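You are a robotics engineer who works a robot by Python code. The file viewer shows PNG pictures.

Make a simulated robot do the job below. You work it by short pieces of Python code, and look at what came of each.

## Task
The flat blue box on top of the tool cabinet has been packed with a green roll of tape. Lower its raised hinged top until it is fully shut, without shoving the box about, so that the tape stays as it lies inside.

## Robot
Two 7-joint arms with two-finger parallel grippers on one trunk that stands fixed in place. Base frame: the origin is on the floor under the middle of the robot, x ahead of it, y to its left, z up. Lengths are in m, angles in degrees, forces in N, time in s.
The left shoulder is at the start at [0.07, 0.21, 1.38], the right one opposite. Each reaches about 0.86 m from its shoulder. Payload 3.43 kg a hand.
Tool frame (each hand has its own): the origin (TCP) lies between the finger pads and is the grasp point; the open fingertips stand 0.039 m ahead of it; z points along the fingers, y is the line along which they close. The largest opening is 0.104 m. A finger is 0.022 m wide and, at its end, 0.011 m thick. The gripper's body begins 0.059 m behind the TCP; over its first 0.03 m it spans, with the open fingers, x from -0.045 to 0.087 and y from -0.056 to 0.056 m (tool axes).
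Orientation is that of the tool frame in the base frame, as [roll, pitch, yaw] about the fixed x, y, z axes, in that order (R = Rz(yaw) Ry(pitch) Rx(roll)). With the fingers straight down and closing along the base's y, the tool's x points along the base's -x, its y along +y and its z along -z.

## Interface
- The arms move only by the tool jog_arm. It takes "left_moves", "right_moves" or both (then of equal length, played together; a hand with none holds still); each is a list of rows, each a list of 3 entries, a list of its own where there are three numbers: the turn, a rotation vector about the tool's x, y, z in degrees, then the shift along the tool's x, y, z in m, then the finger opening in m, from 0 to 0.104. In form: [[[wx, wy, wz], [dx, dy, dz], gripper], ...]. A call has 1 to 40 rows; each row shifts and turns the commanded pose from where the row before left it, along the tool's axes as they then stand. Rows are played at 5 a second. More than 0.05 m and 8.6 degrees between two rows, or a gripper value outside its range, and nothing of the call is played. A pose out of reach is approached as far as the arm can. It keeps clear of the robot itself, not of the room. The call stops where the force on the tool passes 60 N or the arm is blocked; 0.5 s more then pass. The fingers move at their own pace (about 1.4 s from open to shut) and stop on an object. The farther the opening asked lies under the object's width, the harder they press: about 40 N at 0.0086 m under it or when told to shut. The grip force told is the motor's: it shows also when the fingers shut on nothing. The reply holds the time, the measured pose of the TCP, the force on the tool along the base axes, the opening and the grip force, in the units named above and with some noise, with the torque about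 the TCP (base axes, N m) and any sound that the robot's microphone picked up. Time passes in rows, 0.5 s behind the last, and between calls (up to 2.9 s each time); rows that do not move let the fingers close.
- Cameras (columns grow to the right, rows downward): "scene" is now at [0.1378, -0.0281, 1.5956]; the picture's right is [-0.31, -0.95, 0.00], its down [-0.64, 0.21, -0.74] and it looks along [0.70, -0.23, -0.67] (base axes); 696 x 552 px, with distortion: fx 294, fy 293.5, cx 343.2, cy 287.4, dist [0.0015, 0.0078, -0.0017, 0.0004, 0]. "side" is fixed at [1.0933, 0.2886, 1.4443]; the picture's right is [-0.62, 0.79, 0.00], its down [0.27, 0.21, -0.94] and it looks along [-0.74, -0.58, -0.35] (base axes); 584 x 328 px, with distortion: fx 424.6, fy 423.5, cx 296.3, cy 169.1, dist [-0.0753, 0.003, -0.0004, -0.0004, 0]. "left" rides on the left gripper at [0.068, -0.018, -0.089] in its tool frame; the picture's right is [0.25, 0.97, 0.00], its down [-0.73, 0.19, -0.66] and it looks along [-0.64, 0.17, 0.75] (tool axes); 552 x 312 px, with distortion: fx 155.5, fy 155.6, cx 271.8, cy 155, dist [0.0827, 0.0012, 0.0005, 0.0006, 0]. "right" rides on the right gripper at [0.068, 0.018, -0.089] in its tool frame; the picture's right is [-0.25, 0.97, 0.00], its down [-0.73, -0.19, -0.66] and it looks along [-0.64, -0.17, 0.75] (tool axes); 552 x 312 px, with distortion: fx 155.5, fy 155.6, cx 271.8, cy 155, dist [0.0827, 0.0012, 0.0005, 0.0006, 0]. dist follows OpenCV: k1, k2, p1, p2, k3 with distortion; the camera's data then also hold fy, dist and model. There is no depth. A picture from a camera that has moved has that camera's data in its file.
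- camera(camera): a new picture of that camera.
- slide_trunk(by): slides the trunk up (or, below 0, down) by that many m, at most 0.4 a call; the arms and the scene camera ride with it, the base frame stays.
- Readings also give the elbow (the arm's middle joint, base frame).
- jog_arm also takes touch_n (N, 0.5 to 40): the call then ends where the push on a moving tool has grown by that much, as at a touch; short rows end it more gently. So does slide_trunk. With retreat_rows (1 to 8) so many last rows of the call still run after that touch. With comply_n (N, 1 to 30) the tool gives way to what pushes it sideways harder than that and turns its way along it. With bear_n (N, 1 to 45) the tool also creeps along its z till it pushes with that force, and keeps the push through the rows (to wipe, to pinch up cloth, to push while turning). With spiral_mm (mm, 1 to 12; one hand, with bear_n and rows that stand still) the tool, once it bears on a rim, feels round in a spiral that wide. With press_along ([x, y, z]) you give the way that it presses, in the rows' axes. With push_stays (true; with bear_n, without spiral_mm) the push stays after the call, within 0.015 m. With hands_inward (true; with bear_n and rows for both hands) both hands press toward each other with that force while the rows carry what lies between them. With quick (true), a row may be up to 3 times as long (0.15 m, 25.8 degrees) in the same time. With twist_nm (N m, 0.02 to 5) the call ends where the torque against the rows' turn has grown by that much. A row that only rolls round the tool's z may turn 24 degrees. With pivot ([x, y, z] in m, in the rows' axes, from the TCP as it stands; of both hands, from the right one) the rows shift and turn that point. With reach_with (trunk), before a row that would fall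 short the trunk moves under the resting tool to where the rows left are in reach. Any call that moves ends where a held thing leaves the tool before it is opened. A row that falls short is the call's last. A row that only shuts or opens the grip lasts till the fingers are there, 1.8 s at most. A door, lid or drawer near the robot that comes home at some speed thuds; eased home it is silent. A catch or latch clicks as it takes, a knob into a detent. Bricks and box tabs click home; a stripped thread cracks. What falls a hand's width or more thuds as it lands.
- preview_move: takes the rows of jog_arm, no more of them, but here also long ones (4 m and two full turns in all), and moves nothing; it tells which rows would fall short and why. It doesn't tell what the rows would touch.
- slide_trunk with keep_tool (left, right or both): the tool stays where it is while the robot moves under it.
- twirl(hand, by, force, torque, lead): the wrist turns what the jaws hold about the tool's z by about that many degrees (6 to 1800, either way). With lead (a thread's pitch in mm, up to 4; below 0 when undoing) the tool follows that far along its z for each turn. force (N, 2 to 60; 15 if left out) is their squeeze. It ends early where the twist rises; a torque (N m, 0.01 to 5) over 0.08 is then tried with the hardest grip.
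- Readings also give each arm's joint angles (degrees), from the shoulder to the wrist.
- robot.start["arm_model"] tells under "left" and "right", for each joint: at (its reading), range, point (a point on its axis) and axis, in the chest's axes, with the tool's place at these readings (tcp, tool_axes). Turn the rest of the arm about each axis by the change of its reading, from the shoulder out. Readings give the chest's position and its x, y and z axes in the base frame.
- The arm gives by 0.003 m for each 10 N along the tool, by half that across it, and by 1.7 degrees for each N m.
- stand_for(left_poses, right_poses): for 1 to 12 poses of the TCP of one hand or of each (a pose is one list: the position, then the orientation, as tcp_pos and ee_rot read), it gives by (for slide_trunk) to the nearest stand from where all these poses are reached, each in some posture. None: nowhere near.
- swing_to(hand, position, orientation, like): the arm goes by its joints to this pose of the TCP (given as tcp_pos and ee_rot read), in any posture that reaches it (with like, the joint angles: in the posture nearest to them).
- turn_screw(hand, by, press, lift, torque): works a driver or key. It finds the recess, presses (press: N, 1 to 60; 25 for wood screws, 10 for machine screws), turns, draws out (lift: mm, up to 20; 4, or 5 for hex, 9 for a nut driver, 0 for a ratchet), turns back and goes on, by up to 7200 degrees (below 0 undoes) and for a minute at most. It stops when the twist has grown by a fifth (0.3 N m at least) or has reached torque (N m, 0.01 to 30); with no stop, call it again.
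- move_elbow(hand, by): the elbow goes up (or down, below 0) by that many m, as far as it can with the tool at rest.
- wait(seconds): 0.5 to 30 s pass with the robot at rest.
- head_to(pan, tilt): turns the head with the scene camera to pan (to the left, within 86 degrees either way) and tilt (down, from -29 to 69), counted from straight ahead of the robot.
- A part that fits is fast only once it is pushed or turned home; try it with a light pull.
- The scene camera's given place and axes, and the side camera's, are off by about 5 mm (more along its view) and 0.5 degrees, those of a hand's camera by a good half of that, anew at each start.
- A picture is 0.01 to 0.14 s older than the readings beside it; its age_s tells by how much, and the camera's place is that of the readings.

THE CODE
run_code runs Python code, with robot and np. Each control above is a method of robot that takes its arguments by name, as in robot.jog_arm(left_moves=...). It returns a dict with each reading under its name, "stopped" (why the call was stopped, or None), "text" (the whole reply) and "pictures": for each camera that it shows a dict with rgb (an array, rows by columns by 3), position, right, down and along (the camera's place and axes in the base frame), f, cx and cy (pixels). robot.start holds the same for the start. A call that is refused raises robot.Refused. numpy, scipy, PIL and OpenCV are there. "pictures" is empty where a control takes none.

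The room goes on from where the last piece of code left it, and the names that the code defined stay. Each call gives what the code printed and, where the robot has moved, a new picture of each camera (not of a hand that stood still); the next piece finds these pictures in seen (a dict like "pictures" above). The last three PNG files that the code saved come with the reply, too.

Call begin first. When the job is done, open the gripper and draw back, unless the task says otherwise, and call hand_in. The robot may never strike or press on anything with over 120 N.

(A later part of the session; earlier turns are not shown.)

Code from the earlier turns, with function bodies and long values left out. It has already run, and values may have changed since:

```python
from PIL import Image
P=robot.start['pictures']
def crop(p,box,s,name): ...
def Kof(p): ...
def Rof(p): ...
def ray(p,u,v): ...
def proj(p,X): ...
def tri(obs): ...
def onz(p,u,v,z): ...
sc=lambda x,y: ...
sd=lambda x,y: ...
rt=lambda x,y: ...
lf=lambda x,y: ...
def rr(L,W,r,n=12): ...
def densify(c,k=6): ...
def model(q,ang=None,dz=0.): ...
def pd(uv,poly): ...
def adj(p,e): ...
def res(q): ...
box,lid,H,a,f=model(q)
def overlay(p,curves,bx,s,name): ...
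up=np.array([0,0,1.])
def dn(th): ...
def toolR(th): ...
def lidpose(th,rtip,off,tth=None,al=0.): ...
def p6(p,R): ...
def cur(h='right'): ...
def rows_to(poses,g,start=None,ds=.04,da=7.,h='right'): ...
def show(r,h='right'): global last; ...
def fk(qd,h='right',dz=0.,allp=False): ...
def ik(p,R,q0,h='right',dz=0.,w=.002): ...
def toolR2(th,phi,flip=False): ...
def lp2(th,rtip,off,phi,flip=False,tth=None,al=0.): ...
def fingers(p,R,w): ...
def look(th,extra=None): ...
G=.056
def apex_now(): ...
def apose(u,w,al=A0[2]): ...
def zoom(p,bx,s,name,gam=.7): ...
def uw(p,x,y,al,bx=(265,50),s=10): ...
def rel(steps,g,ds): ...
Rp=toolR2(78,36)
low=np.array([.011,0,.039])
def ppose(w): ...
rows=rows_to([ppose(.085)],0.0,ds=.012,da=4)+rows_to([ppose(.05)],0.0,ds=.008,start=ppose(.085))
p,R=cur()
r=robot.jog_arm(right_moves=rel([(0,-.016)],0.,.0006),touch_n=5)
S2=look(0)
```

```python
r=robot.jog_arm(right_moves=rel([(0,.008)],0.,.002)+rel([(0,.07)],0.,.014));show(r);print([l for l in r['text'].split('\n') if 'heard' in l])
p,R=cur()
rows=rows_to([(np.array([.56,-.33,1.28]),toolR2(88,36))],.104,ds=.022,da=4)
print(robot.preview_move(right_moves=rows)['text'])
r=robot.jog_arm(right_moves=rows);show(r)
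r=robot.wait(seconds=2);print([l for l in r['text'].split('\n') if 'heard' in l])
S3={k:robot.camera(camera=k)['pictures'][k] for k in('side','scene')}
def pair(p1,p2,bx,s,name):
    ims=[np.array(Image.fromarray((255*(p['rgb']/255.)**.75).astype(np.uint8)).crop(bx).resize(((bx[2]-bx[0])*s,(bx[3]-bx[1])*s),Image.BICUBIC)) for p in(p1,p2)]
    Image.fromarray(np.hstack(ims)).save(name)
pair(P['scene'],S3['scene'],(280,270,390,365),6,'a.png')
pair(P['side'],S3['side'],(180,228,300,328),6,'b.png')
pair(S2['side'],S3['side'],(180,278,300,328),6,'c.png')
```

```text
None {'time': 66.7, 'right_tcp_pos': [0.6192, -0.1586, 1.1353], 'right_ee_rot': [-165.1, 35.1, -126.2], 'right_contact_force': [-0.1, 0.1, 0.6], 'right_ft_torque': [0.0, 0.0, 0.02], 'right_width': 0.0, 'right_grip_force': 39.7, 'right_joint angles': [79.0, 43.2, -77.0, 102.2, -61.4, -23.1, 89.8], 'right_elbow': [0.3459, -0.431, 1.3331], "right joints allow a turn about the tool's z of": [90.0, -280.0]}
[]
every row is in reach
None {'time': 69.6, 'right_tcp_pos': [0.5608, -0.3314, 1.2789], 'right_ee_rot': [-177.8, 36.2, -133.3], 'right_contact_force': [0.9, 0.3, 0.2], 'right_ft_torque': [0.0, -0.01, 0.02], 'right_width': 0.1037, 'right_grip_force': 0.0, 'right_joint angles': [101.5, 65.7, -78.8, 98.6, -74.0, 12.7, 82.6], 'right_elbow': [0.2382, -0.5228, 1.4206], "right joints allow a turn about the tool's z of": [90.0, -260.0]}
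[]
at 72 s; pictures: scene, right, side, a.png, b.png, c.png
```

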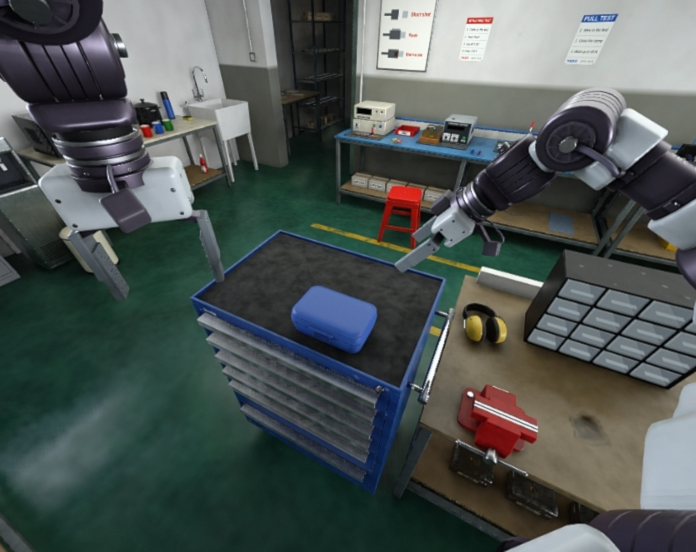

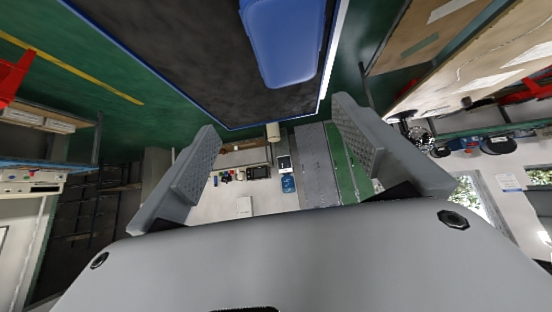

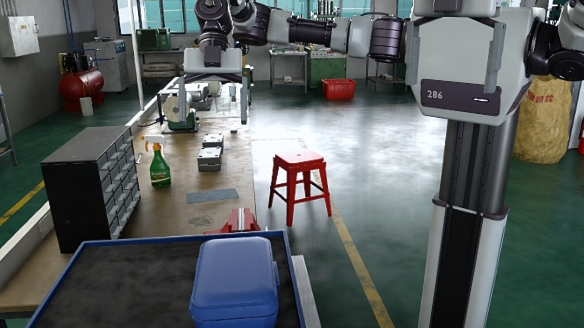

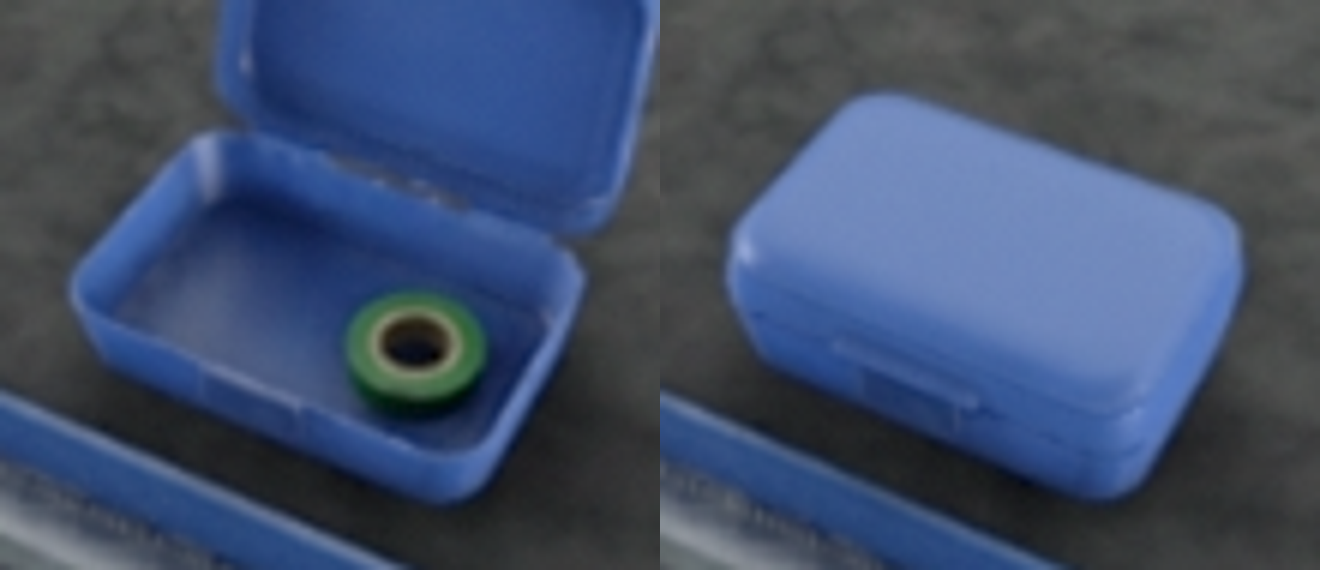

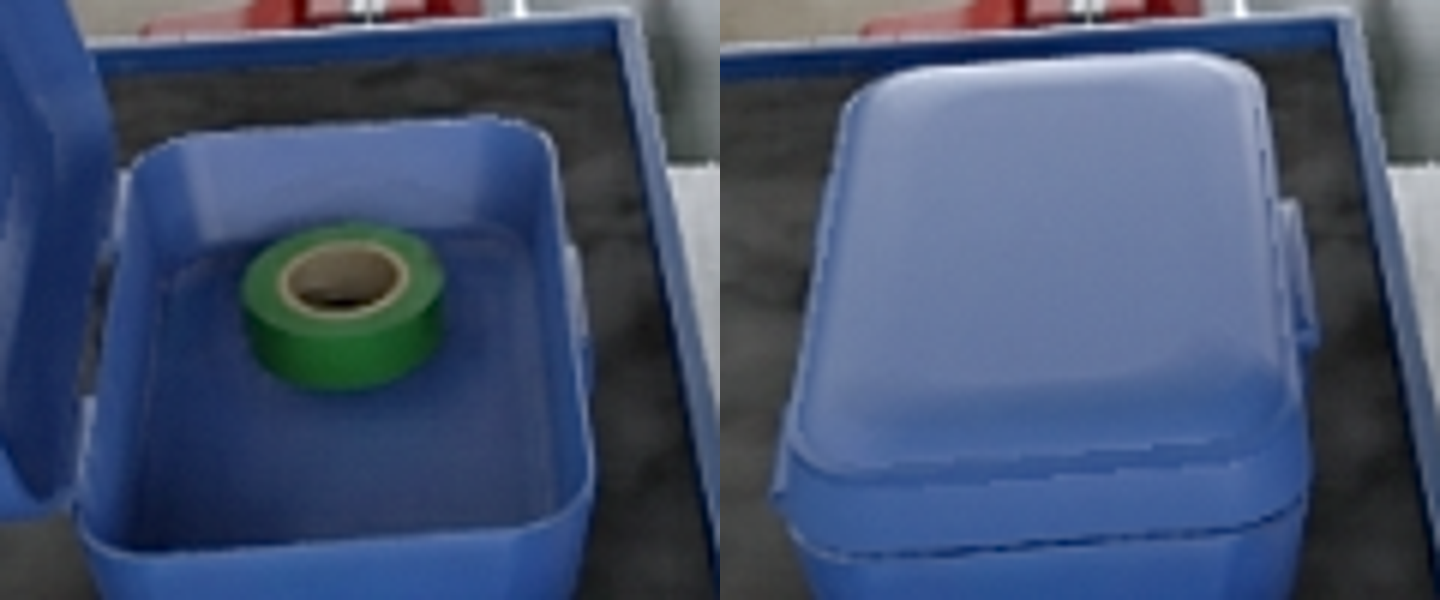

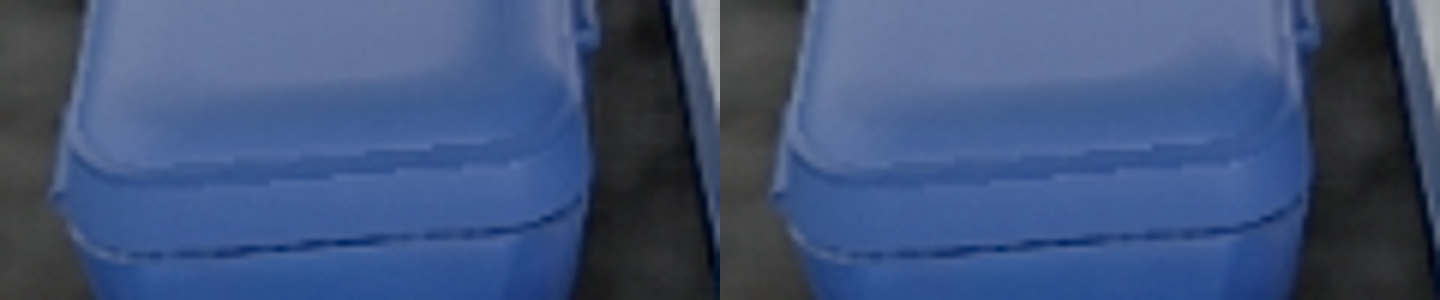

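Request:
hand_in()

```text
Handed in.
```

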